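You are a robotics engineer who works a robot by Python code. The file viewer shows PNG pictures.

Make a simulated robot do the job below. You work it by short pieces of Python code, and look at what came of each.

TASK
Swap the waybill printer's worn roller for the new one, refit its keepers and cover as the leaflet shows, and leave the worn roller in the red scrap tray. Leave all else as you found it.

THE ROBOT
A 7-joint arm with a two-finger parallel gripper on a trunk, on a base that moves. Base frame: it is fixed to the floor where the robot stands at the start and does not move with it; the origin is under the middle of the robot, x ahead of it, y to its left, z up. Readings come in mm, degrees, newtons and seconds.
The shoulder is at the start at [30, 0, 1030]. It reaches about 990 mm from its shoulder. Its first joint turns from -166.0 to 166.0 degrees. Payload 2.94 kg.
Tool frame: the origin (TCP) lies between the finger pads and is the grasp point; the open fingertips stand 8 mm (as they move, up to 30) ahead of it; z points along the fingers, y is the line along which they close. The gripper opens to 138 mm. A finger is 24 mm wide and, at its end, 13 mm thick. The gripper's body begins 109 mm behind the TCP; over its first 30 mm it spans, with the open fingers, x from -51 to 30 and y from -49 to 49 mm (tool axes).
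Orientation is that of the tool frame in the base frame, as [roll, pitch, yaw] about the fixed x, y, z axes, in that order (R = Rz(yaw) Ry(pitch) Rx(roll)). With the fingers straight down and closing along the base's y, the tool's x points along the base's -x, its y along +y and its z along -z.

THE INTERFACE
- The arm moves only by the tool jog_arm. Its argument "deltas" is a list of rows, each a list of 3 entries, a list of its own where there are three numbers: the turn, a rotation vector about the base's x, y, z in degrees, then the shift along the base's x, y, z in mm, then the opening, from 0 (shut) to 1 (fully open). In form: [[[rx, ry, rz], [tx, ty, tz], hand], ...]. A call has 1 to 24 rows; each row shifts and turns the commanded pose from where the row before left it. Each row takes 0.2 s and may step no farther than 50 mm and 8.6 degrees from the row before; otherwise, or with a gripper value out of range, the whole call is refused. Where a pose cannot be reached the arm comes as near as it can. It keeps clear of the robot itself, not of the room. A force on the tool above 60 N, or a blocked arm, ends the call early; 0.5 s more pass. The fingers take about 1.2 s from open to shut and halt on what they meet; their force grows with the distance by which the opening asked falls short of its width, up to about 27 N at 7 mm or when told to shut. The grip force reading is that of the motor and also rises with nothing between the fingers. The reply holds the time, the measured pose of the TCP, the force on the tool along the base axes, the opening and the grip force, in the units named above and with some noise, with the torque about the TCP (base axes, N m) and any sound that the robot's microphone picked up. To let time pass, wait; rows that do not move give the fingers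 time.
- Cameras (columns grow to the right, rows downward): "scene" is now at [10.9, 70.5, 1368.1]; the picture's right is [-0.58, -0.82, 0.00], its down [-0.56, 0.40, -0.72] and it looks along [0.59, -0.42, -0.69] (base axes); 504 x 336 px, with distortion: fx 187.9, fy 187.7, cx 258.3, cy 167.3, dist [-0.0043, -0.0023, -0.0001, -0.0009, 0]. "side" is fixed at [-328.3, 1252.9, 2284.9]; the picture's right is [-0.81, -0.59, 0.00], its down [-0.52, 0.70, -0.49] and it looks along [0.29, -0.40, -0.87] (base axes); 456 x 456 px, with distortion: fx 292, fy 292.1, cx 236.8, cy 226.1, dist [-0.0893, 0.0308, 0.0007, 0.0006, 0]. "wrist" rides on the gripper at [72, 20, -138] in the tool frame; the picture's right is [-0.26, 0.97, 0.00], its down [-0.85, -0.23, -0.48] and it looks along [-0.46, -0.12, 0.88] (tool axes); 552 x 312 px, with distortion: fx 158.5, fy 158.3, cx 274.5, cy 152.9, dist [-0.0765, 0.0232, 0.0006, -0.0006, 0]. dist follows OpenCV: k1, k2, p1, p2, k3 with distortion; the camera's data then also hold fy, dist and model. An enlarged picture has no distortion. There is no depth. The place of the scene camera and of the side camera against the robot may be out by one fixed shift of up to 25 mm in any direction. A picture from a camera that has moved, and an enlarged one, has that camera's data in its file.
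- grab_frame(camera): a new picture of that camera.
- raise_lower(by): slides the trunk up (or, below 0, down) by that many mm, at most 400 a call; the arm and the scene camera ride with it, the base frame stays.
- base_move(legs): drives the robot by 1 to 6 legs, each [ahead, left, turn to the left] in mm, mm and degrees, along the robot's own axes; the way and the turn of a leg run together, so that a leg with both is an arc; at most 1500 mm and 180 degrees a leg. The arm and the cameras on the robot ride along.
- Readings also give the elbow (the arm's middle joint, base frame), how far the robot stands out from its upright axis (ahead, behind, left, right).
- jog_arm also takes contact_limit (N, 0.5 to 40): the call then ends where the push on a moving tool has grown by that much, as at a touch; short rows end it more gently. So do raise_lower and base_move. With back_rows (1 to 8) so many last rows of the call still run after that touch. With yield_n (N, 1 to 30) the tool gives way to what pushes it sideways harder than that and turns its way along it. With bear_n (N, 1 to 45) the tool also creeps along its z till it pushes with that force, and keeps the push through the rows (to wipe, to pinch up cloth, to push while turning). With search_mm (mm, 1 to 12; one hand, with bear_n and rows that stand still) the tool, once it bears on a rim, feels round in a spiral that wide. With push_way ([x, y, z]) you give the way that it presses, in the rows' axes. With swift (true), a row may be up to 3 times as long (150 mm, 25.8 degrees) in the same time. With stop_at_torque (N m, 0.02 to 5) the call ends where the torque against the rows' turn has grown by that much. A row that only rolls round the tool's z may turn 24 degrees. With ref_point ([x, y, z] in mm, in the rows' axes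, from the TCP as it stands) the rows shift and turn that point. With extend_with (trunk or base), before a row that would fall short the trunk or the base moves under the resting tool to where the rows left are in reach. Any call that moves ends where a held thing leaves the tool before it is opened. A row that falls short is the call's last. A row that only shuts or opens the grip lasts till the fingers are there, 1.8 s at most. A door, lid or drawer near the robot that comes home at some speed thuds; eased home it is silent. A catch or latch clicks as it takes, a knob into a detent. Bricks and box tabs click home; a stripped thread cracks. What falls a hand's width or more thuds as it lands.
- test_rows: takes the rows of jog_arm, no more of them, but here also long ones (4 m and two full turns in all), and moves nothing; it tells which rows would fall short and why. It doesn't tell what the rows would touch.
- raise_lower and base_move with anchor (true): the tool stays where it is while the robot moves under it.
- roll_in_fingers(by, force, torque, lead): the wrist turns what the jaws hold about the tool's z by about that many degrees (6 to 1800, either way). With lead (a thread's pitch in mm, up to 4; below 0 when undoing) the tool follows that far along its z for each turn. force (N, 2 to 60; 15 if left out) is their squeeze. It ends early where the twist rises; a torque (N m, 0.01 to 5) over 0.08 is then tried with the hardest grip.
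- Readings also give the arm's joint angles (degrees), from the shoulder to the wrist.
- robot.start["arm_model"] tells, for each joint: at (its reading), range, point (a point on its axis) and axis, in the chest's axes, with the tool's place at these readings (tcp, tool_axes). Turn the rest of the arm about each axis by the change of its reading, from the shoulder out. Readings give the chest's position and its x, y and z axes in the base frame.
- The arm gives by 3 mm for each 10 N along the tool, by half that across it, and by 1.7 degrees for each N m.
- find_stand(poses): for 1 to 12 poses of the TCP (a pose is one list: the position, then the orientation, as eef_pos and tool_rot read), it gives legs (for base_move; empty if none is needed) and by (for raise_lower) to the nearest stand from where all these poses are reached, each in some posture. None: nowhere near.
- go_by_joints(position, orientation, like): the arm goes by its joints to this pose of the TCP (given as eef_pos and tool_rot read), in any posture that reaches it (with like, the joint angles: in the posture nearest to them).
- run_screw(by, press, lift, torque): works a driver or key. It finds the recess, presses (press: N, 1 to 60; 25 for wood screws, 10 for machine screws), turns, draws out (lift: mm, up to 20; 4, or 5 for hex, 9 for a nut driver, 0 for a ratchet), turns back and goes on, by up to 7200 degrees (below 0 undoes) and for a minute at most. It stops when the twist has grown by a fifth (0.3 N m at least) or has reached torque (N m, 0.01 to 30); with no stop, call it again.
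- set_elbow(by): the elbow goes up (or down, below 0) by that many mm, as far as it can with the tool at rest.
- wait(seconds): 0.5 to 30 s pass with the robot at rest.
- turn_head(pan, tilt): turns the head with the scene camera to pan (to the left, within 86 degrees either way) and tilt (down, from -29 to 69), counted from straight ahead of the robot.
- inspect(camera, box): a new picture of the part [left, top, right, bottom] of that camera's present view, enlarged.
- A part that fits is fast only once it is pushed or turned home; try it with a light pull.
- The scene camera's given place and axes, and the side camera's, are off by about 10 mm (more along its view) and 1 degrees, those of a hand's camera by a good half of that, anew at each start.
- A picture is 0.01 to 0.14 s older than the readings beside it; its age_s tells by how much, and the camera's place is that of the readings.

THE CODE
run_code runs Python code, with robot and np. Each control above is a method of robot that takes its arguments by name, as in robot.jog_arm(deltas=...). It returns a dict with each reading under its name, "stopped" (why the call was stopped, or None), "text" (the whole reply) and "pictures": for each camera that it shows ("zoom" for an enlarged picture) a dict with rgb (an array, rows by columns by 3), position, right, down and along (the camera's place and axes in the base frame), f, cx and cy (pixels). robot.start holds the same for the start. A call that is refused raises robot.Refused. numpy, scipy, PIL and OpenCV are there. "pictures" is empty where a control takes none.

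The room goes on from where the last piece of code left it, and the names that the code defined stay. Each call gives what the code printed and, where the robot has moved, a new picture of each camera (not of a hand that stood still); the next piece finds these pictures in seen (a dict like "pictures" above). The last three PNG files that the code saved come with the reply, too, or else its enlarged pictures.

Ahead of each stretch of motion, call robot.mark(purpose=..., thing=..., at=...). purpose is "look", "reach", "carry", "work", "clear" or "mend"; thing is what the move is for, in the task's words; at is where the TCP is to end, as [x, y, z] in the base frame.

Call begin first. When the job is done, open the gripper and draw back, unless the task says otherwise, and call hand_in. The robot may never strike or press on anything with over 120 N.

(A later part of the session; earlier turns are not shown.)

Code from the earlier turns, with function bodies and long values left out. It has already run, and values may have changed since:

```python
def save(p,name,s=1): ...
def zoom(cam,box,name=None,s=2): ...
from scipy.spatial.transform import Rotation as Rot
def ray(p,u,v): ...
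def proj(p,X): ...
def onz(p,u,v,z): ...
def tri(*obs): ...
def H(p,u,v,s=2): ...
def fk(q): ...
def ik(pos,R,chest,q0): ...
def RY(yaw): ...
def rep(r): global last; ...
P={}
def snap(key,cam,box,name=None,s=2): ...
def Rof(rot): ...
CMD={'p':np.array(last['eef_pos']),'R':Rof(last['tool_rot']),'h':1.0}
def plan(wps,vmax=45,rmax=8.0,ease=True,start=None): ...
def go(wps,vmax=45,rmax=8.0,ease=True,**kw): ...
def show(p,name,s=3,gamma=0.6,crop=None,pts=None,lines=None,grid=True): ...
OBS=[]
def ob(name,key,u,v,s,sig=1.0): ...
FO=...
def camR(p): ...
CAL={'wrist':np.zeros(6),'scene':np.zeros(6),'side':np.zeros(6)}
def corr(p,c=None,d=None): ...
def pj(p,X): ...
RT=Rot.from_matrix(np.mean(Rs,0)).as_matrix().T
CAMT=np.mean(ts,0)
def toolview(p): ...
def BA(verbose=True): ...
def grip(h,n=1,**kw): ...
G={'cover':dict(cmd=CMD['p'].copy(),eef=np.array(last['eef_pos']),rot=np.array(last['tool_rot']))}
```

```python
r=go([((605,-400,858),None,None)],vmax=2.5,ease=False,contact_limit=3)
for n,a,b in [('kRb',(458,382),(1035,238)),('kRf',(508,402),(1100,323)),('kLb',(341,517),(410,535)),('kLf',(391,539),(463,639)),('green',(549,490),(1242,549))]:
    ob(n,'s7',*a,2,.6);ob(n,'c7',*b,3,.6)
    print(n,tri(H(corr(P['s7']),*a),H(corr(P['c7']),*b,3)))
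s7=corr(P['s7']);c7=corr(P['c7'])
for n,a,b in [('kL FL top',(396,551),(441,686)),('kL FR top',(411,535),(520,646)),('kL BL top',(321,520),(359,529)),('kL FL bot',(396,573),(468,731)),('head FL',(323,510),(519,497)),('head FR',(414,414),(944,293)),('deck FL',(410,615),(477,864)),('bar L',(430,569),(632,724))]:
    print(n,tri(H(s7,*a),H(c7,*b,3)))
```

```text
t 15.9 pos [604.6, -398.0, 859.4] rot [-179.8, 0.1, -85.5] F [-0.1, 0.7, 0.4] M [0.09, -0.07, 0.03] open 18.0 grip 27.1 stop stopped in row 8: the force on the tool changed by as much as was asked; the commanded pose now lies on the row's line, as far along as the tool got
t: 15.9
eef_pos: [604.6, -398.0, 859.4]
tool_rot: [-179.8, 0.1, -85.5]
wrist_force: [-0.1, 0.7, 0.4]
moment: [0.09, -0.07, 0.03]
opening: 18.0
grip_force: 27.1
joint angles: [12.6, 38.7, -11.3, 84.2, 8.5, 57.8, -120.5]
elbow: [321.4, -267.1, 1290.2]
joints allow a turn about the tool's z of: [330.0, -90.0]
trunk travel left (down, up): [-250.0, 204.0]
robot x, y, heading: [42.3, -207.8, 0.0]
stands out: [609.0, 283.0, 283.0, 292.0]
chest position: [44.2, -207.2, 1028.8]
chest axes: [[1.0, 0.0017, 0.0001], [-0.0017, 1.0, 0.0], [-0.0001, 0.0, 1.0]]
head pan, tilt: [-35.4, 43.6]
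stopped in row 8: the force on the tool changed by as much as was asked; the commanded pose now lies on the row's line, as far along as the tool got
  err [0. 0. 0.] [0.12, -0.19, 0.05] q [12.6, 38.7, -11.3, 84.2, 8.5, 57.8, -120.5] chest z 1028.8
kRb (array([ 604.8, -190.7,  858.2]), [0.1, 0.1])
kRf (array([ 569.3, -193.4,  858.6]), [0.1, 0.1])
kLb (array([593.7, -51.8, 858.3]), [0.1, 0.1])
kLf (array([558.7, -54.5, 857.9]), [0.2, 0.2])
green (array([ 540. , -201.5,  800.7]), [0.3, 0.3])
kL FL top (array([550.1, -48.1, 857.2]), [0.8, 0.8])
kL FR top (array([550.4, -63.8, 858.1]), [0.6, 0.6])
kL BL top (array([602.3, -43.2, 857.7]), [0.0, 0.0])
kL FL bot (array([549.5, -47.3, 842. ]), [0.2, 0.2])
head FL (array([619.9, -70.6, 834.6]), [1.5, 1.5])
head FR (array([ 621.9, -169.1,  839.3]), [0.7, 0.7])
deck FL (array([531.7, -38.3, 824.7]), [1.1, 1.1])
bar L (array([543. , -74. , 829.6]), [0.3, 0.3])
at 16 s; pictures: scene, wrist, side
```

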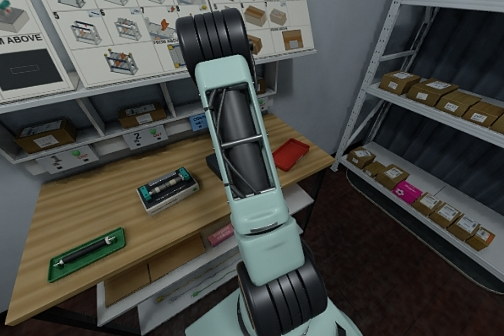

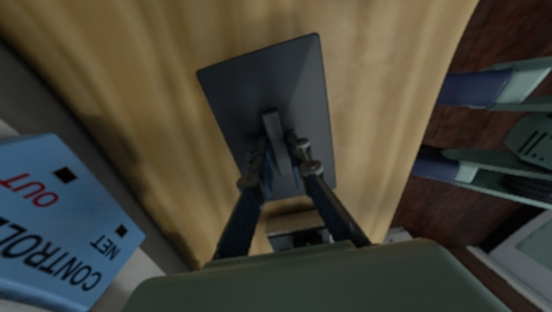

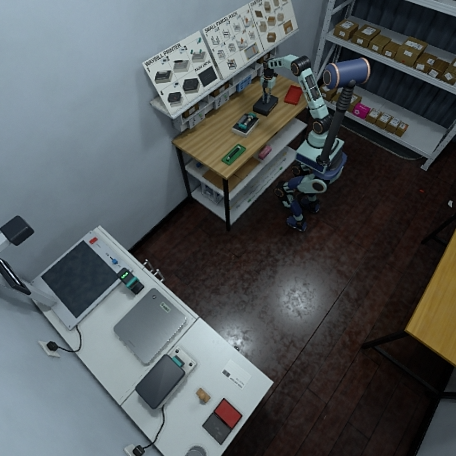

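```python
CMD['p']=np.array([605,-400,859.4])
G['cover_down']=dict(cmd=CMD['p'].copy(),eef=np.array(last['eef_pos']),rot=np.array(last['tool_rot']))
snap('w8','wrist',[190,30,370,220])
robot.mark(purpose='clear',thing='printer cover',at=[605,-400,890])
grip(0.26)
snap('w9','wrist',[190,30,370,220]);show(P['w9'],'c.png',2.5)
robot.mark(purpose='reach',thing='right keeper',at=[587,-192,873])
go([((605,-400,892),None,0.3),((600,-350,920),None,0.4),((589,-215,925),None,0.5),((587,-192,908),None,0.5)],vmax=35)
snap('w10','wrist',[200,85,360,220]);show(P['w10'],'a.png',3)
snap('s10','side',[212,82,288,158]);show(P['s10'],'b.png',2)
```

```text
t 16.4 pos [604.6, -398.0, 859.4] rot [-179.8, 0.1, -85.5] F [-0.5, 0.3, 0.2] M [0.0, 0.01, 0.01] open 35.5 grip 0.3 stop None
t 19.0 pos [587.0, -190.6, 908.4] rot [180.0, 0.1, -85.5] F [1.0, -0.2, 0.3] M [-0.01, -0.02, 0.02] open 68.8 grip 0.4 stop None
["joints allow a turn about the tool's z of: [310.0, -120.0]"]
  err [0.  1.4 0.4] [0.1, 0.01, 0.05] q [-8.4, 27.8, -9.1, 93.7, 5.1, 58.9, -96.7] chest z 1029.1
at 19 s; pictures: scene, wrist, side, c.png, a.png, b.png
```

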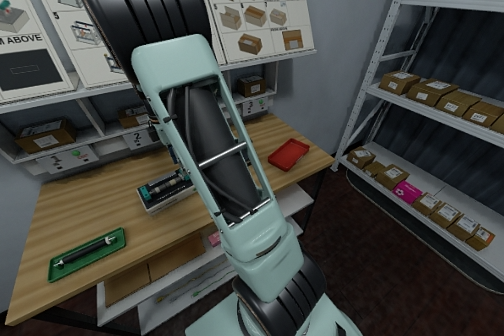

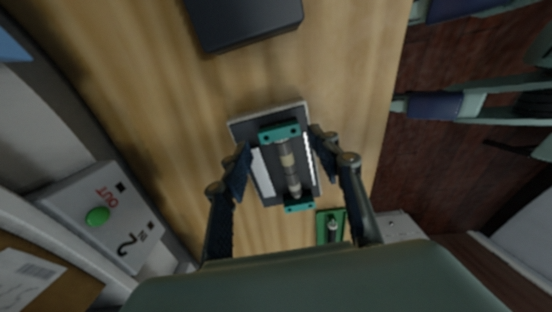

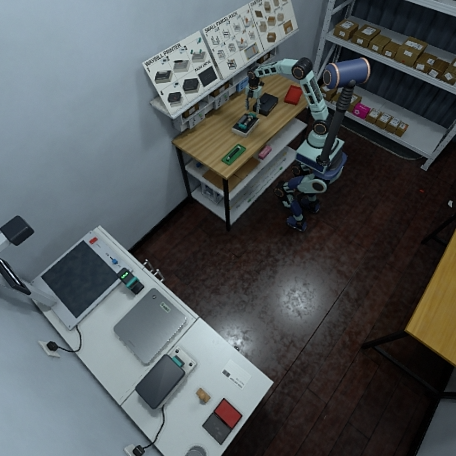

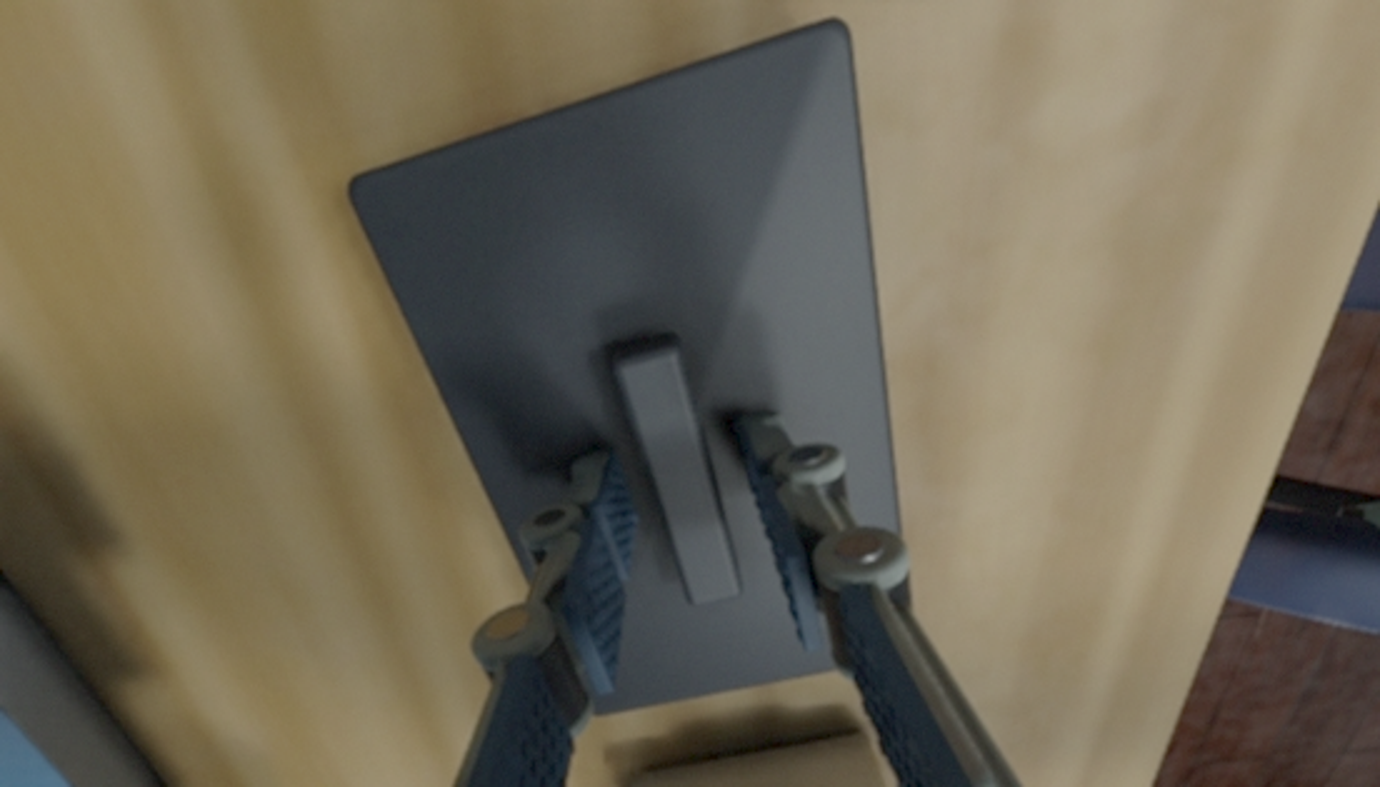

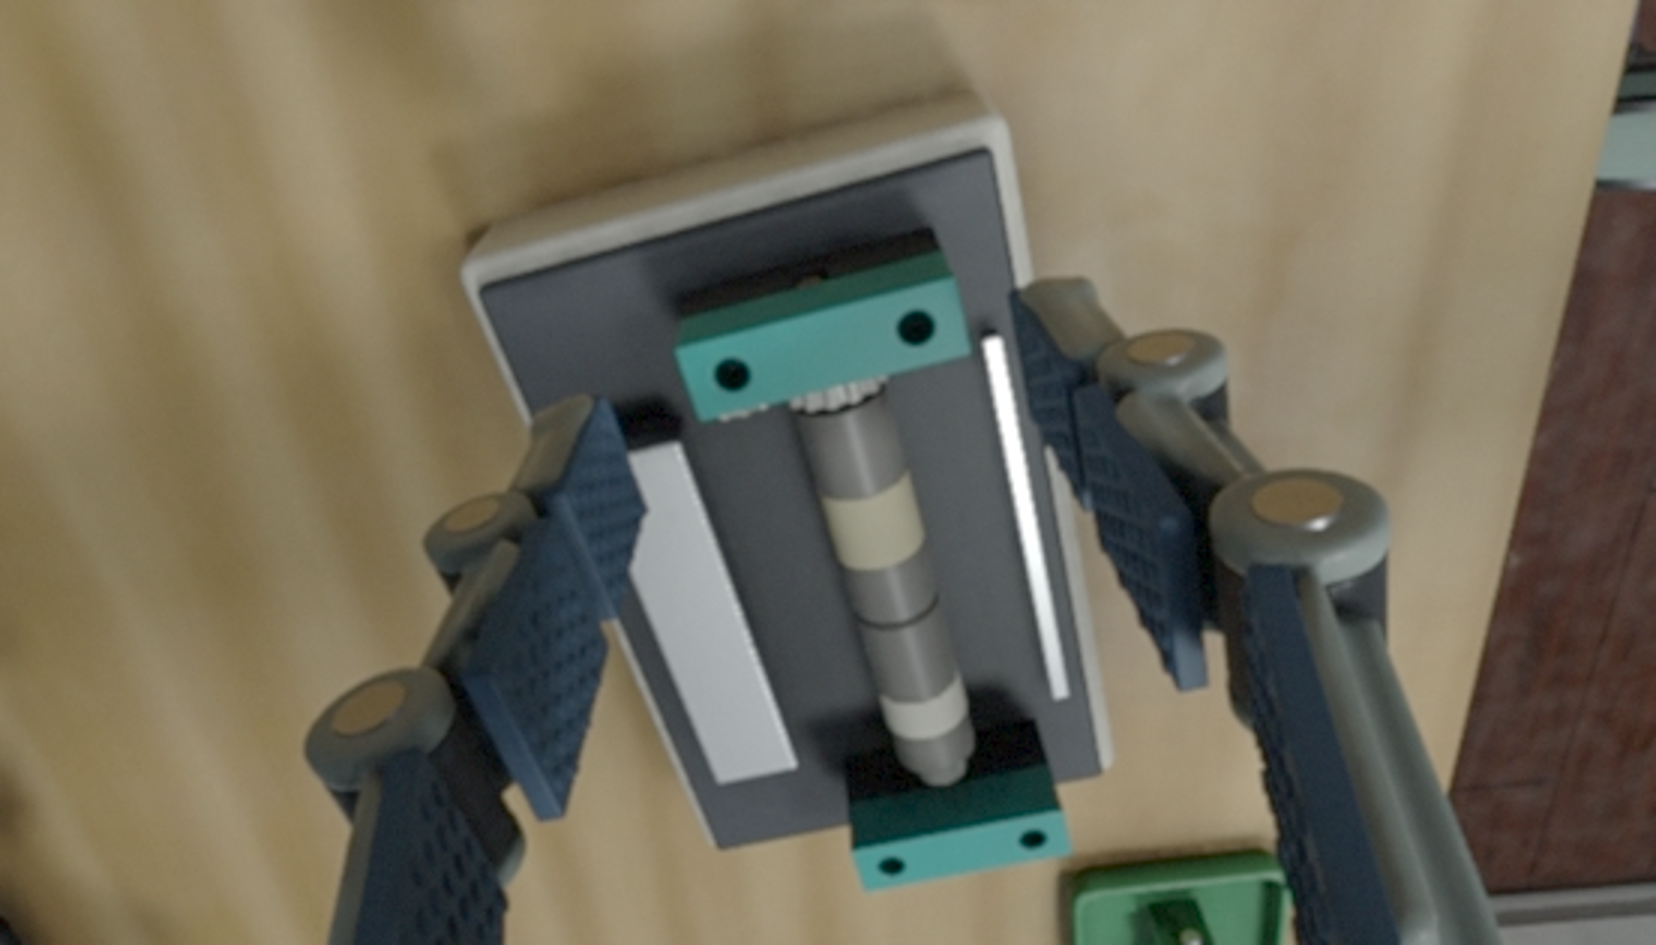

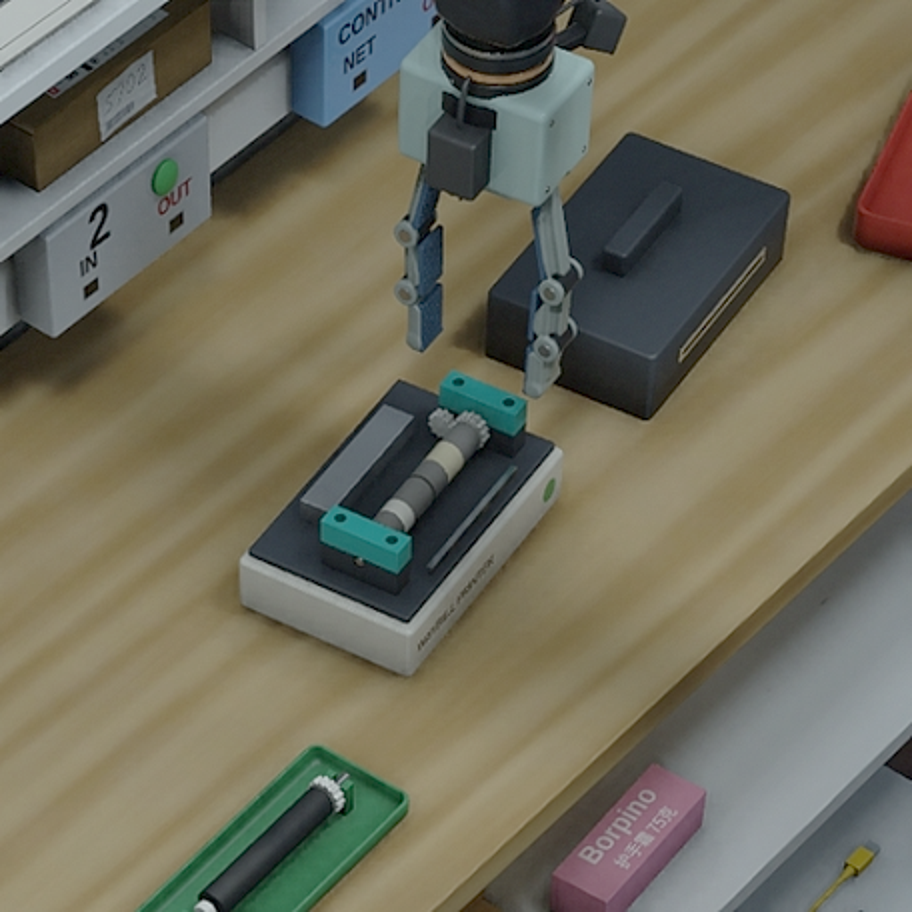

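```python
with np.printoptions(precision=2):
  for k in P:
    if P[k]['cam']=='wrist':
        Rt=Rof(P[k]['rot']).as_matrix()
        print(k,Rt.T@(P[k]['position']-P[k]['eef']), Rt@(Rt.T@(P[k]['position']-P[k]['eef'])-np.array([72.3,20,-138])), np.degrees(Rot.from_matrix(Rt.T@camR(P[k]).T@RT).as_rotvec()))
def blob(p,u,v,s,r=9):
    u=(u+.5)/s-.5;v=(v+.5)/s-.5
    g=np.asarray(p['rgb'])[...,1].astype(float)
    for _ in range(3):
        yy,xx=np.mgrid[:g.shape[0],:g.shape[1]];m=(xx-u)**2+(yy-v)**2<r*r
        hi=np.percentile(g[m],85);lo=np.percentile(g[m],8)
        w=np.clip((hi-.25*(hi-lo)-g)/(.4*(hi-lo)),0,1)*m
        u,v=(w*xx).sum()/w.sum(),(w*yy).sum()/w.sum()
    return u,v
for n,a,rr in [('kRb',(732,374),9),('kRf',(916,327),9),('kLb',(891,865),6),('kLf',(1032,839),6)]:
    u,v=blob(P['w10'],*a,3,rr);print(n,u*3+1,v*3+1,onz(corr(P['w10']),u,v,858.2));OBS.append((n,'w10',u,v,.4))
FO+=[('w10',68.8,1,-1,606,395,3),('w10',68.8,-1,-1,648,511,3),('w10',68.8,1,1,1009,294,3)]
for k,b in [('FRtop',(844,12)),('BRtop',(343,181)),('hFR',(677,344)),('hBR',(611,362)),('hFL',(739,593)),('hBL',(692,605))]: ob(k,'w4',*b,2.5,1.0)
ob('o2','w4',27,691,2.5,.7)
X=BA()
```

```text
w0_pr [  73.24   20.04 -137.04] [-0.94  0.04 -0.96] [-0.03 -0.13 -0.08]
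w0_red [  73.24   20.04 -137.04] [-0.94  0.04 -0.96] [-0.03 -0.13 -0.08]
w1_red [  73.11   20.77 -138.64] [-0.81  0.77  0.64] [ 0.08 -0.03 -0.01]
w1_pr [  73.11   20.77 -138.64] [-0.81  0.77  0.64] [ 0.08 -0.03 -0.01]
w1_ro [  73.11   20.77 -138.64] [-0.81  0.77  0.64] [ 0.08 -0.03 -0.01]
w2 [  71.18   19.66 -139.02] [0.62 0.99 1.02] [0.02 0.13 0.04]
w2_pr [  71.18   19.66 -139.02] [0.62 0.99 1.02] [0.02 0.13 0.04]
w2_ro [  71.18   19.66 -139.02] [0.62 0.99 1.02] [0.02 0.13 0.04]
w3 [  72.56   20.31 -138.7 ] [-0.28 -0.29  0.7 ] [-0.06 -0.01  0.02]
w3_f [  72.56   20.31 -138.7 ] [-0.28 -0.29  0.7 ] [-0.06 -0.01  0.02]
w3_c [  72.56   20.31 -138.7 ] [-0.28 -0.29  0.7 ] [-0.06 -0.01  0.02]
w3_box [  72.56   20.31 -138.7 ] [-0.28 -0.29  0.7 ] [-0.06 -0.01  0.02]
w4 [  72.06   20.82 -137.54] [-0.83  0.17 -0.47] [-0.24  0.18  0.02]
w5 [  72.05   20.92 -137.44] [-0.93  0.17 -0.57] [-0.22  0.18  0.01]
w6 [  71.28   21.75 -138.54] [-1.83  0.87  0.53] [-0.11  0.01  0.17]
w8 [  73.82   20.79 -138.5 ] [-0.67 -1.58  0.5 ] [-0.05 -0.06 -0.07]
w9 [  73.71   20.88 -138.5 ] [-0.77 -1.48  0.5 ] [-0.03 -0.07 -0.07]
w10 [  71.29   18.97 -139.12] [0.95 1.09 1.13] [ 0.01 -0.06 -0.11]
kRb 732.0136755476326 374.8532320691592 [ 604.5 -187.7  858.2]
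kRf 915.603908421192 327.5448189156998 [ 568.8 -190.6  858.2]
kLb 891.3461898630458 865.8442877209411 [593.7 -49.1 858.2]
kLf 1032.592083787337 838.9415885667589 [558.  -52.  858.2]
{'wrist': array([-5.43, -2.  ,  0.27,  0.27,  0.07, -0.2 ]), 'scene': array([ 9.77, 17.73, -8.6 ,  0.77, -0.35,  0.26]), 'side': array([ 0.06,  2.69, -6.66,  0.54, -0.16,  0.09])} sd wrist [0.7  0.81 1.33 0.18 0.21 0.15]
wrist off tool [ 3.   -4.81  1.19]
halfw,dy [11.8  -0.18] tip z {45.3: np.float64(27.9), 68.8: np.float64(26.7), 89.3: np.float64(23.5), 137.9: np.float64(7.9)} cost 363.57109523988726 311
BLtop [648.7 -22.5 866.3] [1.4 1.3 2.2]
BRtop [ 663.1 -209.9  867. ] [1.1 0.8 2.2]
FLbot [529.1 -33.6 780.8] [2.3 1.7 2.9]
FLtop [528.7 -33.3 867.4] [1.  1.2 2. ]
FRbot [ 540.6 -218.3  782.6] [3.7 1.3 4.1]
FRtop [ 542.6 -218.9  869.7] [0.6 0.7 1.8]
g2 [ 808.3 -161.1  929. ] [1.8 1.3 2.2]
green [ 540.  -201.   800.1] [0.8 0.8 2. ]
hBL [600.3 -80.6 883.1] [0.9 2.2 3.4]
hBR [ 606.6 -158.5  882.8] [0.8 1.1 3.2]
hFL [585.4 -83.3 884.5] [0.7 1.  1.8]
hFR [ 590.3 -160.1  885.3] [0.5 0.8 1.9]
i2 [813.7 -90.6 889.7] [1.8 1.2 2.1]
kLb [593.4 -50.2 858.1] [0.6 1.1 1.7]
kLf [557.8 -53.  858.1] [0.6 1.1 1.7]
kRb [ 604.1 -188.8  859. ] [0.5 0.8 1.7]
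kRf [ 568.7 -191.8  859.2] [0.5 0.8 1.7]
o2 [ 807.  -168.8  891.8] [2.  1.5 2.4]
oN [ 798.5 -351.9  890.2] [2.6 1.6 2.9]
rL [504.9 223.5 800.2] [1.7 1.9 2.6]
rR [501.6  70.3 798.8] [0.9 1.3 2.1]
redBL [ 519.2 -534.7  807.9] [3.4 2.1 3.9]
redBR [ 568.1 -721.5  808.2] [5.7 4.9 6. ]
redFL [ 415.1 -558.2  810.6] [3.3 2.3 5. ]
redFR [ 462.3 -742.6  814.5] [6.1 6.8 8. ]
slotL_top [529.7 -68.4 850.4] [0.9 0.9 1.9]
slotR_top [ 538.1 -183.3  851.1] [0.8 0.8 1.9]
bad ('o2', 'w3') [2.6 3.6]
bad ('o2', 'w4') [ -96.2 -119.8]
finger res [-0.2  0.7  0.8 -0.  -0.1  0.2 -0.1 -0.7 -0.6 -0.2  0.1  0.4  0.1 -0.4
  0.  -0.2 -0.4  0.   0.2 -0.3 -0.4  0.2  0.5  0.3 -0.3 -0.5]
at 19 s; pictures: none, as the robot has not moved
```

```python
OBS[:]=[(('i2',)+o[1:]) if o[:2]==('o2','w4') else o for o in OBS]
X=BA(False);print(CAL,[X[k] for k in('kRb','kRf','kLb','kLf')])
def intool(p,u,v,s,z):
    "point on the tool-frame plane z"
    return onz(*H(corr(toolview(p)),u,v,s),z)
def tcp_cam(p):
    Rt=camR(p).T@RT
    return p['position']-Rt@CAMT
go([((586,-191.6,872),274.45,0.46)],vmax=14)
snap('w11','wrist',[230,112,340,174]);show(P['w11'],'a.png',3)
print(tcp_cam(P['w11']))
```

```text
{'wrist': array([-5.7, -1.8,  0.4,  0.2, -0. , -0.2]), 'scene': array([ 9.1, 17.5, -6.5,  0.8, -0.3,  0.2]), 'side': array([ 3.1,  5.6,  5.9,  0.3, -0. , -0.1])} [array([ 603.9, -189. ,  859.6]), array([ 568.6, -191.9,  859.7]), array([593.2, -50.9, 858.8]), array([557.8, -53.6, 858.8])]
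t 20.4 pos [586.3, -191.5, 874.7] rot [179.9, 0.1, -85.5] F [-0.3, 0.0, -1.7] M [0.02, 0.0, 0.03] open 63.2 grip 0.1 stop None
["joints allow a turn about the tool's z of: [310.0, -120.0]"]
  err [0.3 0.1 2.7] [0.09, 0.11, 0.05] q [-8.0, 30.1, -8.5, 96.1, 5.4, 54.3, -97.0] chest z 1029.1
[ 585.3 -191.5  873.9]
at 20 s; pictures: scene, wrist, side, a.png
```

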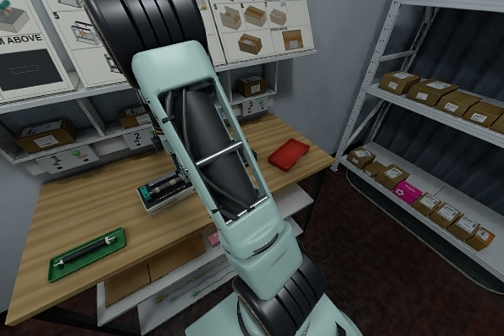

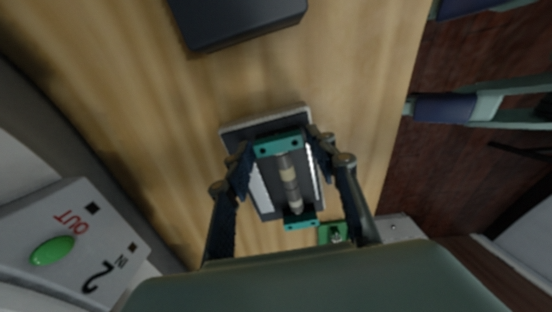

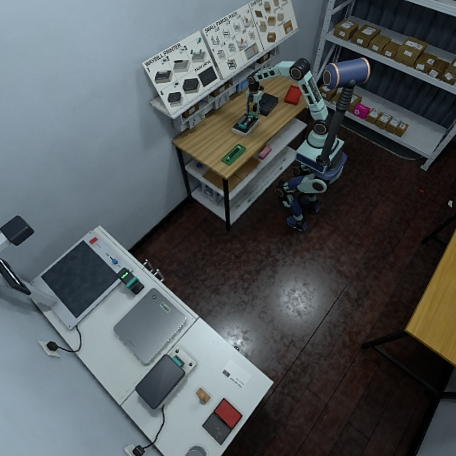

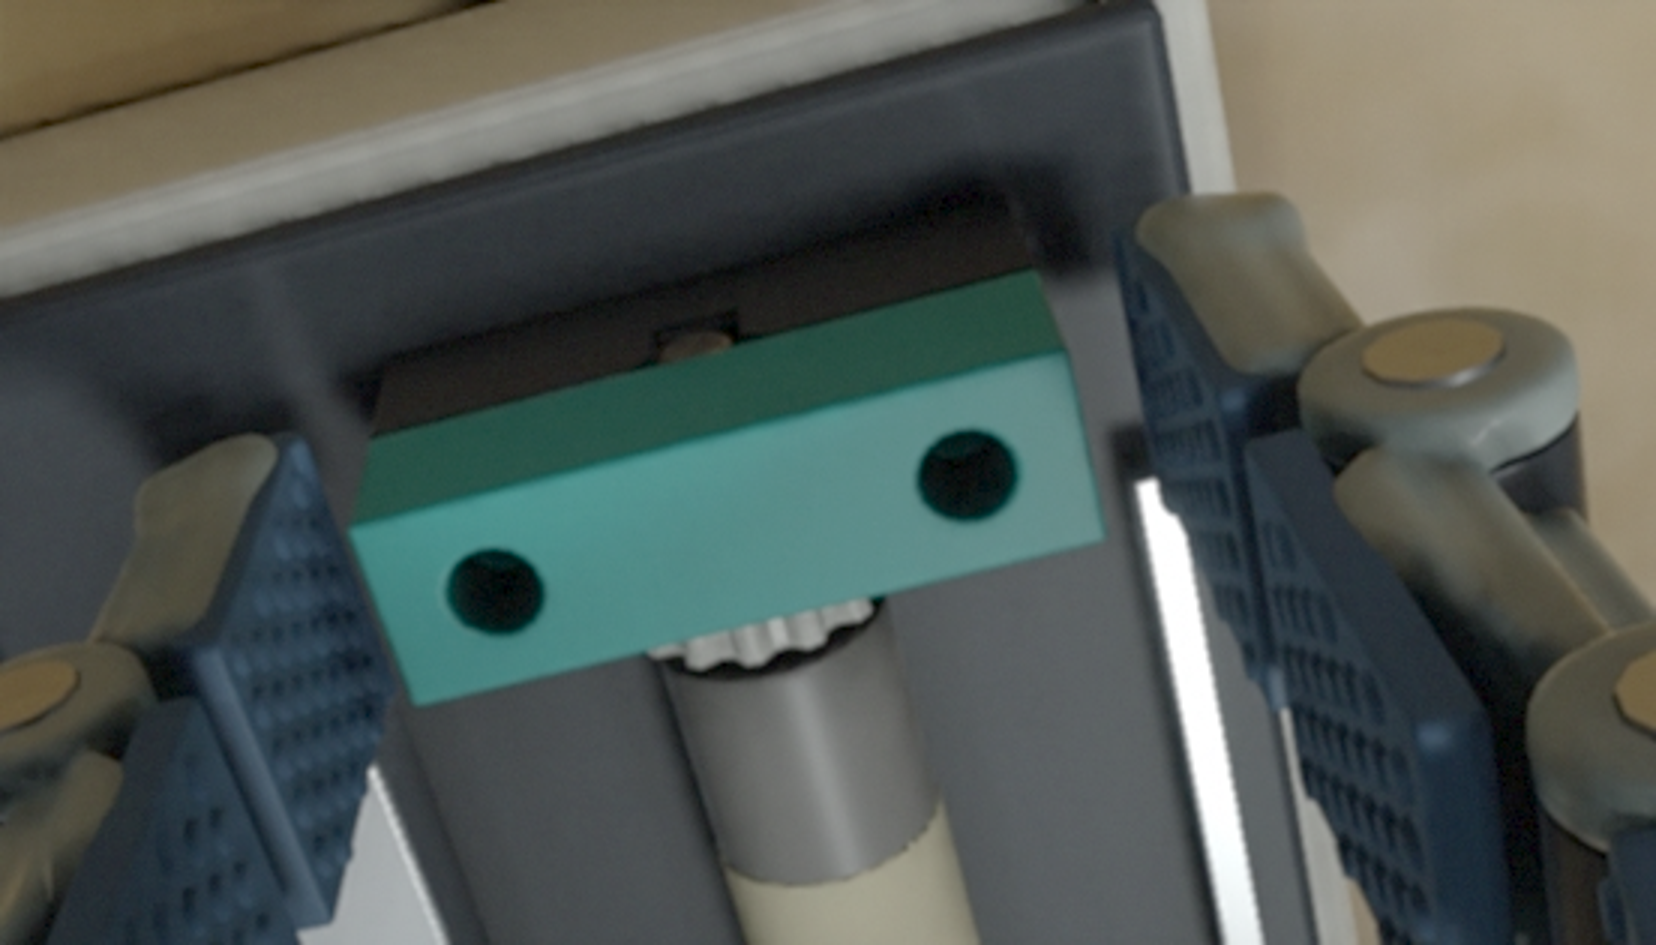

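```python
def holes(key,a,b,s=3,r=24,d=35.5):
    p=P[key];A=blob(p,*a,s,r);B=blob(p,*b,s,r);q=corr(toolview(p))
    from scipy.optimize import brentq
    z=brentq(lambda z:np.linalg.norm(onz(q,*A,z)-onz(q,*B,z))-d,-40,200)
    a3,b3=onz(q,*A,z),onz(q,*B,z);v=b3-a3
    with np.printoptions(precision=2): print(key,'px',np.array(A),np.array(B),'tool centre',(a3+b3)/2,'angle',round(np.degrees(np.arctan2(v[0],v[1])),2))
    return A,B
A,B=holes('w11',(495,591),(968,475))
OBS+=[('kRb','w11',*A,.5),('kRf','w11',*B,.5)]
FO+=[('w11',63.2,1,-1,303,434,3),('w11',63.2,-1,-1,398,682,3),('w11',63.2,1,1,1114,232,3)]
X=BA(False);print(CAL,[X[k] for k in('kRb','kRf','kLb','kLf')])
A,B=holes('w11',(495,591),(968,475))
print([intool(P['w11'],u,v,3,15) for u,v in [(351,526),(1066,349),(1106,539),(415,708)]])
```

```text
w11 px [164.8  197.09] [322.07 158.23] tool centre [ 0.39 -0.79 15.68] angle 0.03
{'wrist': array([-5.8, -1.6,  0.4,  0.2, -0. , -0.2]), 'scene': array([ 9.7, 18.3, -6.5,  0.8, -0.4,  0.2]), 'side': array([ 6. ,  9.1,  4.1,  0.3,  0.1, -0.2])} [array([ 604. , -189.8,  858.1]), array([ 568.6, -192.7,  858.3]), array([593.2, -51.4, 857.4]), array([557.7, -54.1, 857.4])]
w11 px [164.8  197.09] [322.07 158.23] tool centre [ 0.4  -0.83 15.74] angle 0.07
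[array([  8.7, -26.9,  15. ]), array([ 8.5, 25.5, 15. ]), array([-6.8, 25.6, 15. ]), array([ -7.1, -27.2,  15. ])]
at 20 s; pictures: none, as the robot has not moved
```

```python
r=rep(robot.jog_arm(deltas=[[[0,0,0],[0.7,0,0],0.41],[[0,0,0],[0,0,0],0.0]]));CMD['p']=CMD['p']+[0.7,0,0];CMD['h']=0.0
snap('w12','wrist',[230,112,340,174]);holes('w12',(495,591),(968,475))
G['kR']=dict(cmd=CMD['p'].copy(),eef=np.array(last['eef_pos']),rot=np.array(last['tool_rot']),cam=tcp_cam(P['w12']));print(G['kR'])
robot.mark(purpose='work',thing='right keeper',at=(CMD['p']+[0,0,20]).tolist())
go([(CMD['p']+[0,0,20],None,None)],vmax=4)
snap('w13','wrist',[230,100,340,174]);show(P['w13'],'a.png',3)
snap('s13','side',[212,82,288,158]);show(P['s13'],'b.png',2)
```

```text
t 21.7 pos [586.5, -190.6, 874.4] rot [180.0, 0.1, -85.5] F [2.3, -1.3, 0.0] M [0.01, -0.01, 0.0] open 54.2 grip 26.5 stop None
w12 px [168.12 196.17] [325.35 157.41] tool centre [ 0.3  -0.11 15.98] angle 0.03
{'cmd': array([ 586.7, -191.6,  872. ]), 'eef': array([ 586.5, -190.6,  874.4]), 'rot': array([180. ,   0.1, -85.5]), 'cam': array([ 586.2, -190.5,  874.7])}
t 23.5 pos [586.8, -191.1, 892.5] rot [180.0, 0.1, -85.5] F [0.2, 0.2, -0.9] M [0.0, 0.01, 0.0] open 54.2 grip 26.4 stop None
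["joints allow a turn about the tool's z of: [310.0, -120.0]"]
  err [0.1 0.5 0.5] [0.1, 0.01, 0.05] q [-8.0, 28.6, -8.5, 95.3, 5.0, 56.5, -96.7] chest z 1029.1
at 24 s; pictures: scene, wrist, side, a.png, b.png
```

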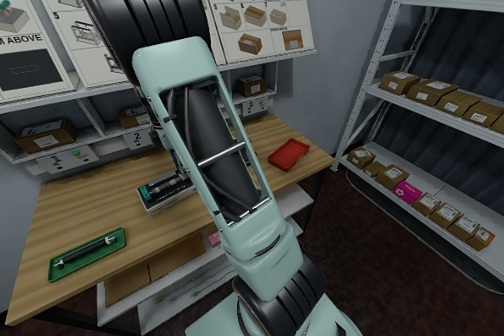

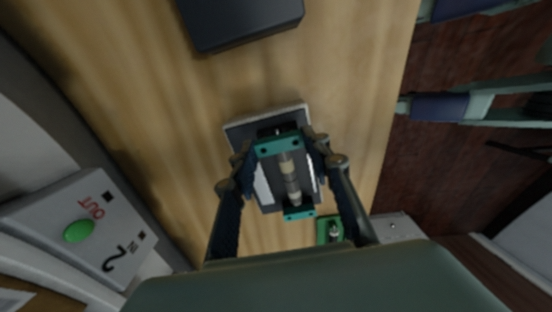

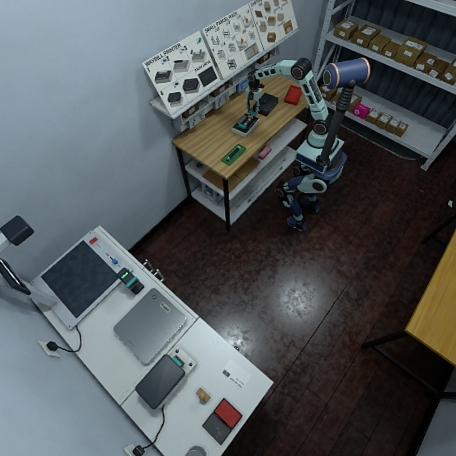

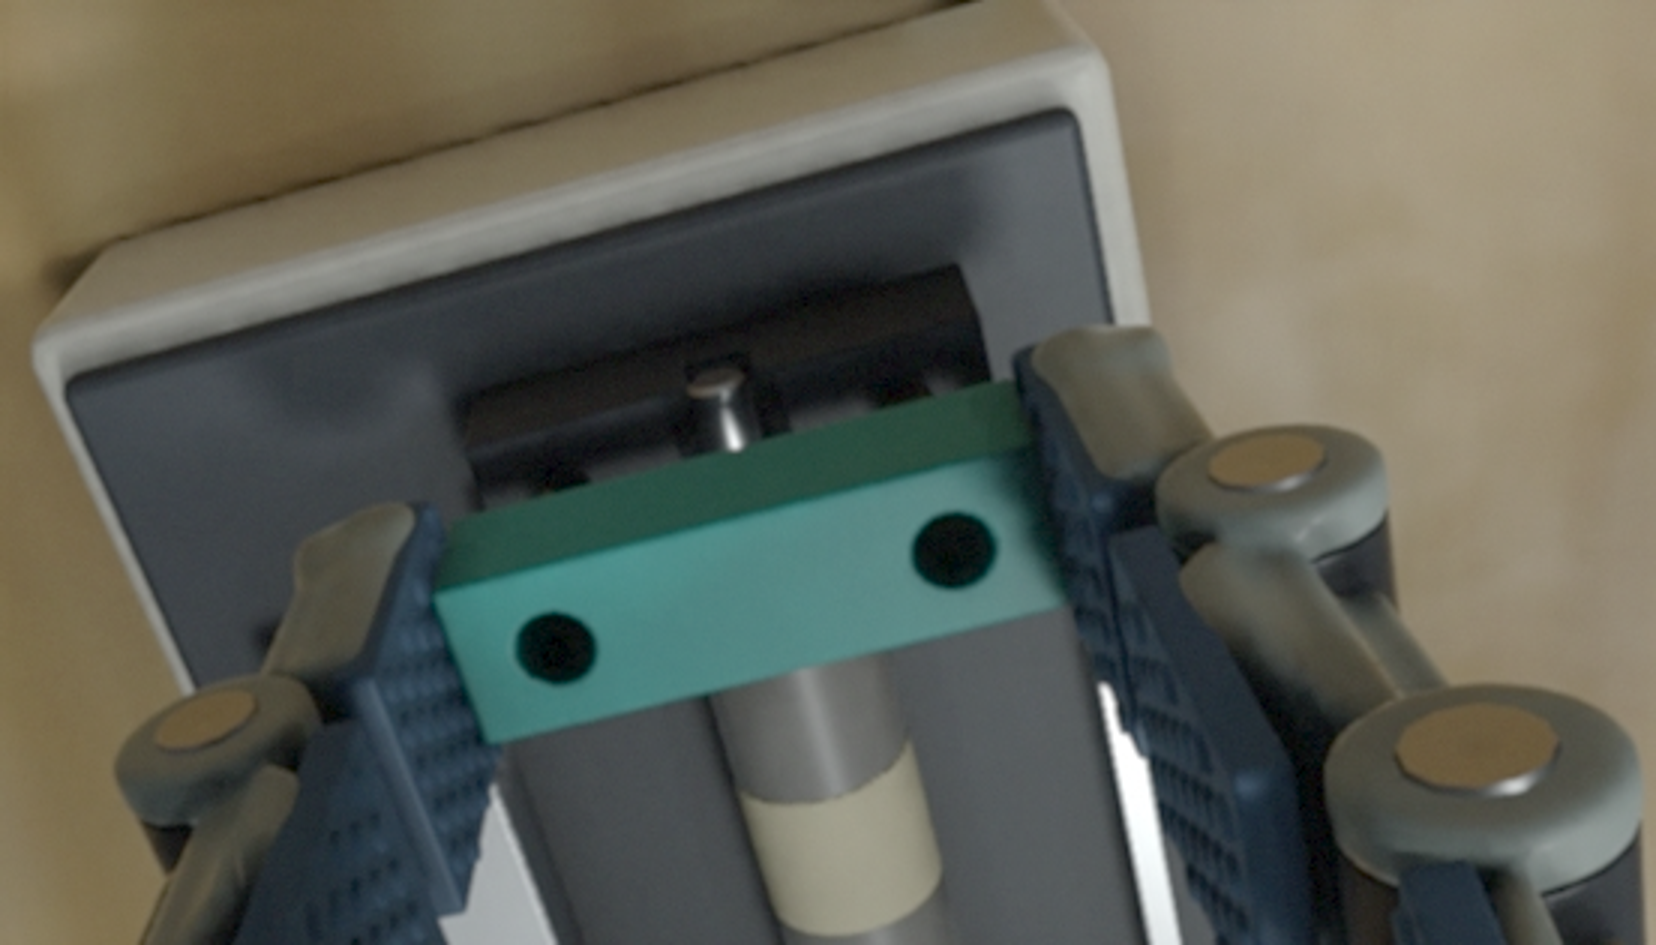

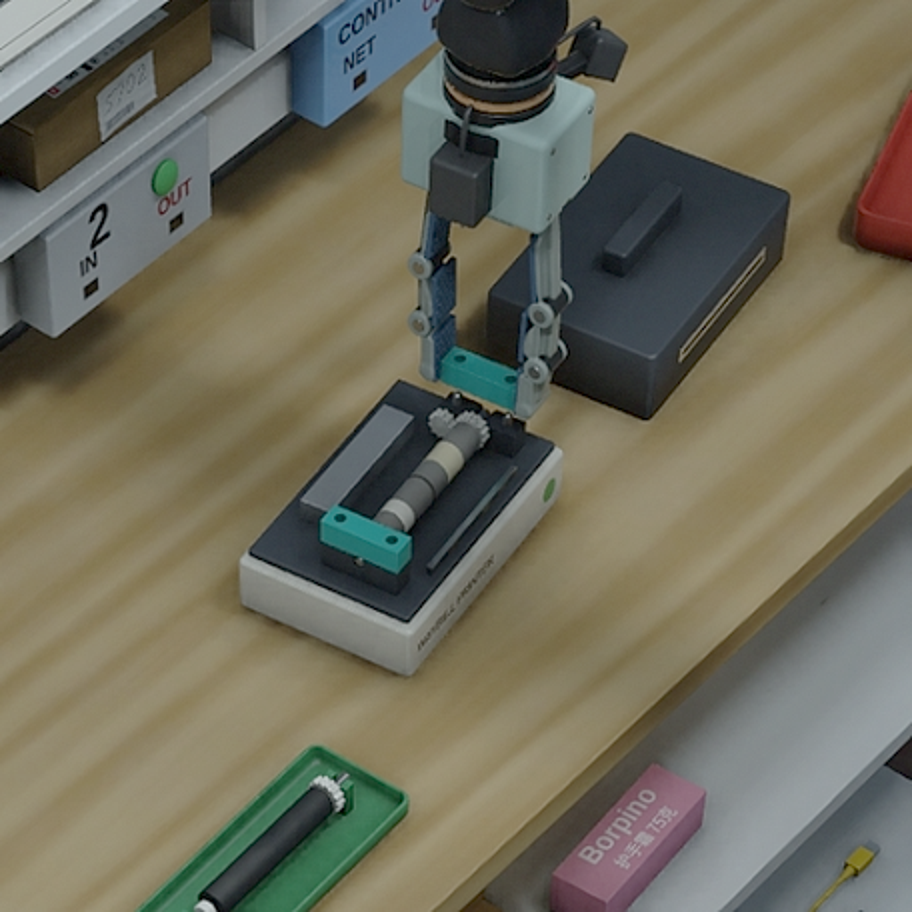

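```python
holes('w13',(556,648),(954,550),r=20)
robot.mark(purpose='carry',thing='right keeper',at=[592,-260,812])
go([((588,-205,899),None,None),((591,-250,890),None,None),((592,-260,860),None,None),((592,-260,818),None,None)],vmax=25)
def touch(z,lim=3,v=2.0):
    p0=CMD['p'].copy()
    r=go([((p0[0],p0[1],z),None,None)],vmax=v,ease=False,contact_limit=lim)
    if r['stopped']: CMD['p']=np.array([p0[0],p0[1],r['eef_pos'][2]])
    return r
r=touch(802)
snap('w14','wrist',[230,100,340,174]);show(P['w14'],'a.png',3);holes('w14',(556,648),(954,550),r=20)
```

```text
w13 px [184.96 215.87] [317.56 183.17] tool centre [ 0.43 -0.03 15.72] angle 0.04
t 25.3 pos [589.4, -260.5, 817.6] rot [180.0, 0.1, -85.5] F [-0.5, 0.5, 0.0] M [-0.03, -0.03, 0.0] open 54.2 grip 27.0 stop None
["joints allow a turn about the tool's z of: [320.0, -110.0]"]
  err [-2.6 -0.5 -0.4] [0.1, 0.01, 0.05] q [0.4, 36.0, -7.6, 96.9, 6.2, 47.6, -105.2] chest z 1029.1
t 27.0 pos [591.0, -258.8, 811.7] rot [180.0, 0.1, -85.5] F [0.6, -1.0, -0.6] M [0.0, 0.05, -0.02] open 54.2 grip 26.6 stop stopped in row 6: the force on the tool changed by as much as was asked; the commanded pose now lies on the row's line, as far along as the tool got
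t: 27.0
eef_pos: [591.0, -258.8, 811.7]
tool_rot: [180.0, 0.1, -85.5]
wrist_force: [0.6, -1.0, -0.6]
moment: [0.0, 0.05, -0.02]
opening: 54.2
grip_force: 26.6
joint angles: [0.5, 36.7, -7.5, 96.9, 6.2, 46.8, -105.2]
elbow: [320.9, -210.6, 1296.1]
joints allow a turn about the tool's z of: [320.0, -110.0]
trunk travel left (down, up): [-250.0, 204.0]
robot x, y, heading: [42.3, -207.8, 0.0]
stands out: [596.0, 283.0, 283.0, 283.0]
chest position: [44.2, -207.2, 1029.1]
chest axes: [[1.0, 0.0017, 0.0], [-0.0017, 1.0, 0.0], [0.0, 0.0, 1.0]]
head pan, tilt: [-35.4, 43.6]
stopped in row 6: the force on the tool changed by as much as was asked; the commanded pose now lies on the row's line, as far along as the tool got
  err [0. 0. 0.] [0.1, 0.01, 0.05] q [0.5, 36.7, -7.5, 96.9, 6.2, 46.8, -105.2] chest z 1029.1
w14 px [184.92 215.78] [317.57 183.17] tool centre [ 0.46 -0.03 15.69] angle -0.01
at 27 s; pictures: scene, wrist, side, a.png
```

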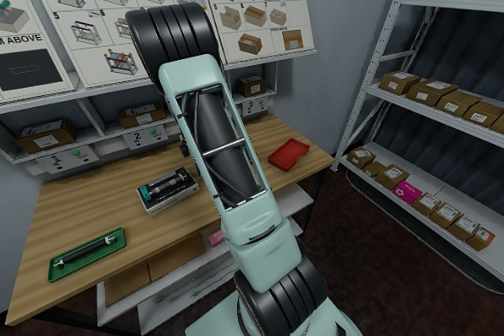

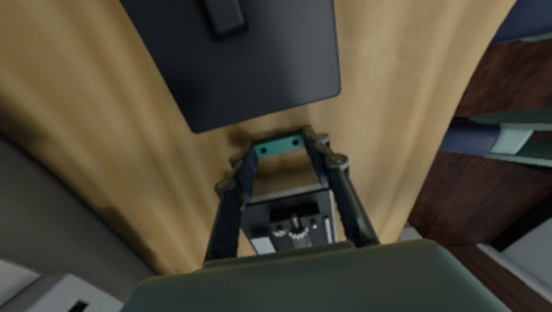

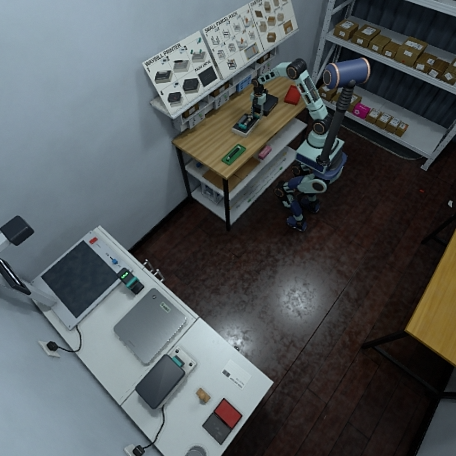

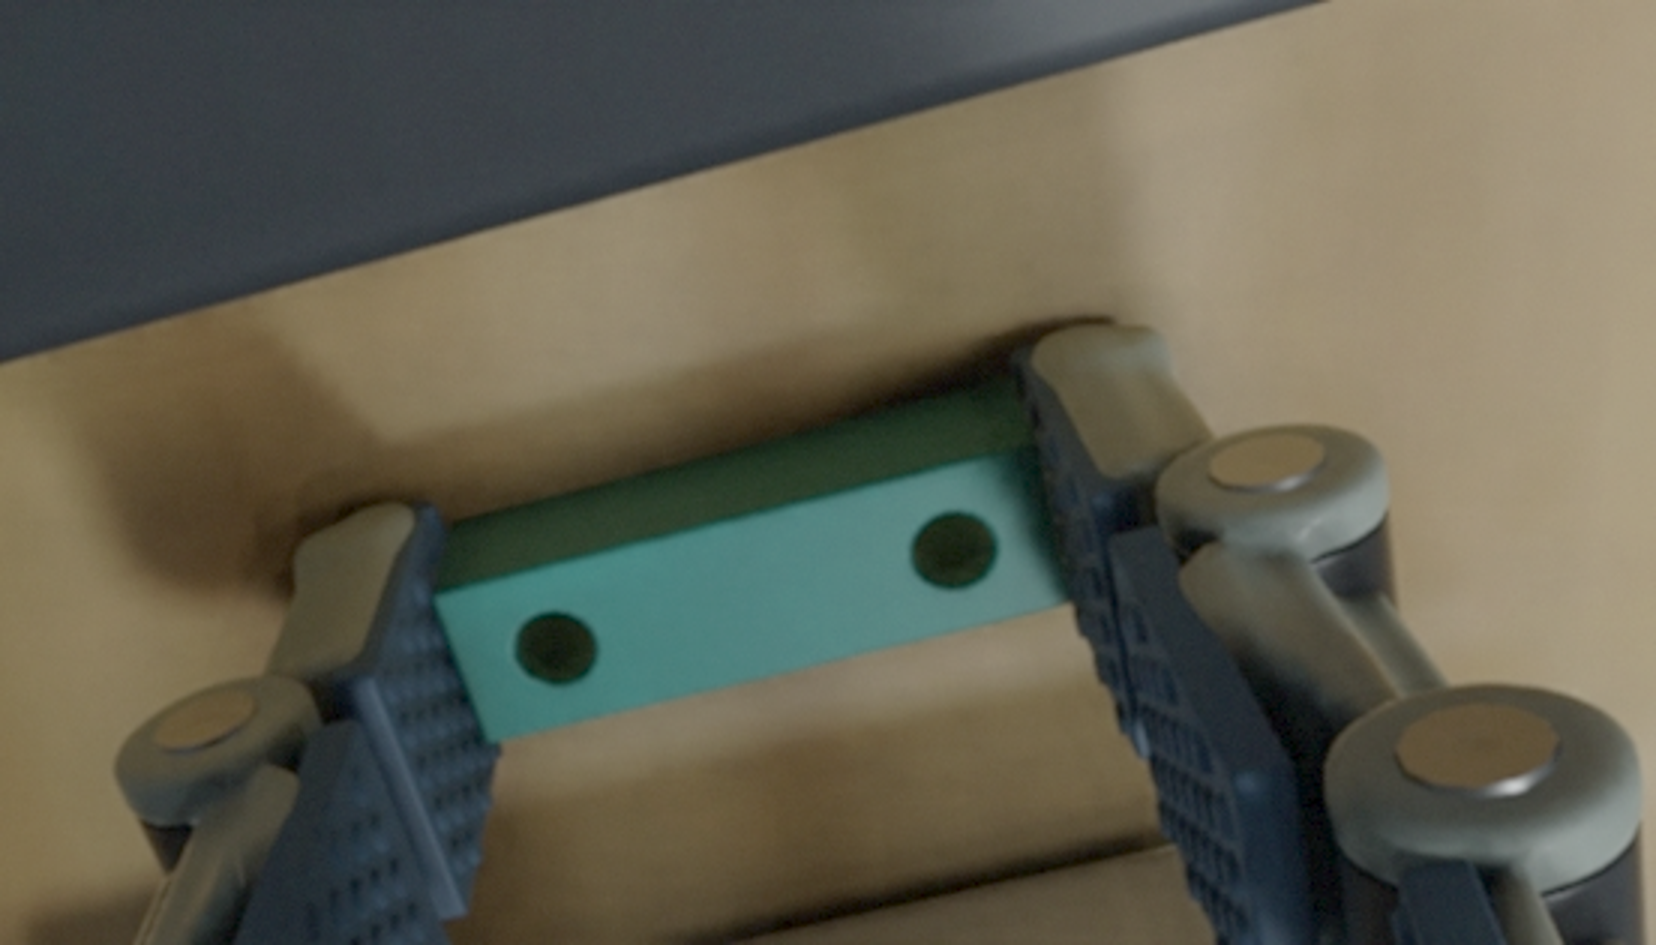

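```python
G['kR_down']=dict(cmd=CMD['p'].copy(),eef=np.array(last['eef_pos']),rot=np.array(last['tool_rot']),cam=tcp_cam(P['w14']));print(G['kR_down'])
robot.mark(purpose='clear',thing='right keeper',at=[592,-260,870])
grip(0.48)
snap('w15','wrist',[230,100,340,174]);holes('w15',(556,648),(954,550),r=20)
robot.mark(purpose='reach',thing='left keeper',at=[575.8,-53,872])
go([((592,-260,872),None,None),((589,-232,905),None,None),((577,-75,910),None,None),((575.8,-53.1,897),None,None)],vmax=35)
snap('w16','wrist',[230,100,340,174]);show(P['w16'],'a.png',3)
snap('w16_b','wrist',[200,15,350,175]);show(P['w16_b'],'b.png',3)
```

```text
{'cmd': array([ 592. , -260. ,  811.7]), 'eef': array([ 591. , -258.8,  811.7]), 'rot': array([180. ,   0.1, -85.5]), 'cam': array([ 590.8, -259.1,  810.2])}
t 27.5 pos [591.0, -258.7, 811.7] rot [180.0, 0.1, -85.5] F [0.3, -0.1, -0.1] M [-0.01, 0.01, 0.02] open 66.3 grip 0.1 stop None
w15 px [184.94 215.55] [317.53 183.1 ] tool centre [ 0.44 -0.03 15.83] angle -0.07
t 30.1 pos [575.3, -53.2, 898.7] rot [180.0, 0.1, -85.5] F [-0.9, 0.4, 0.2] M [0.01, 0.01, -0.02] open 66.3 grip 0.0 stop None
["joints allow a turn about the tool's z of: [290.0, -140.0]"]
  err [-0.5 -0.1  1.7] [0.1, 0.01, 0.05] q [-20.3, 29.8, -4.5, 92.2, 2.7, 58.1, -79.4] chest z 1029.6
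at 30 s; pictures: scene, wrist, side, a.png, b.png
```

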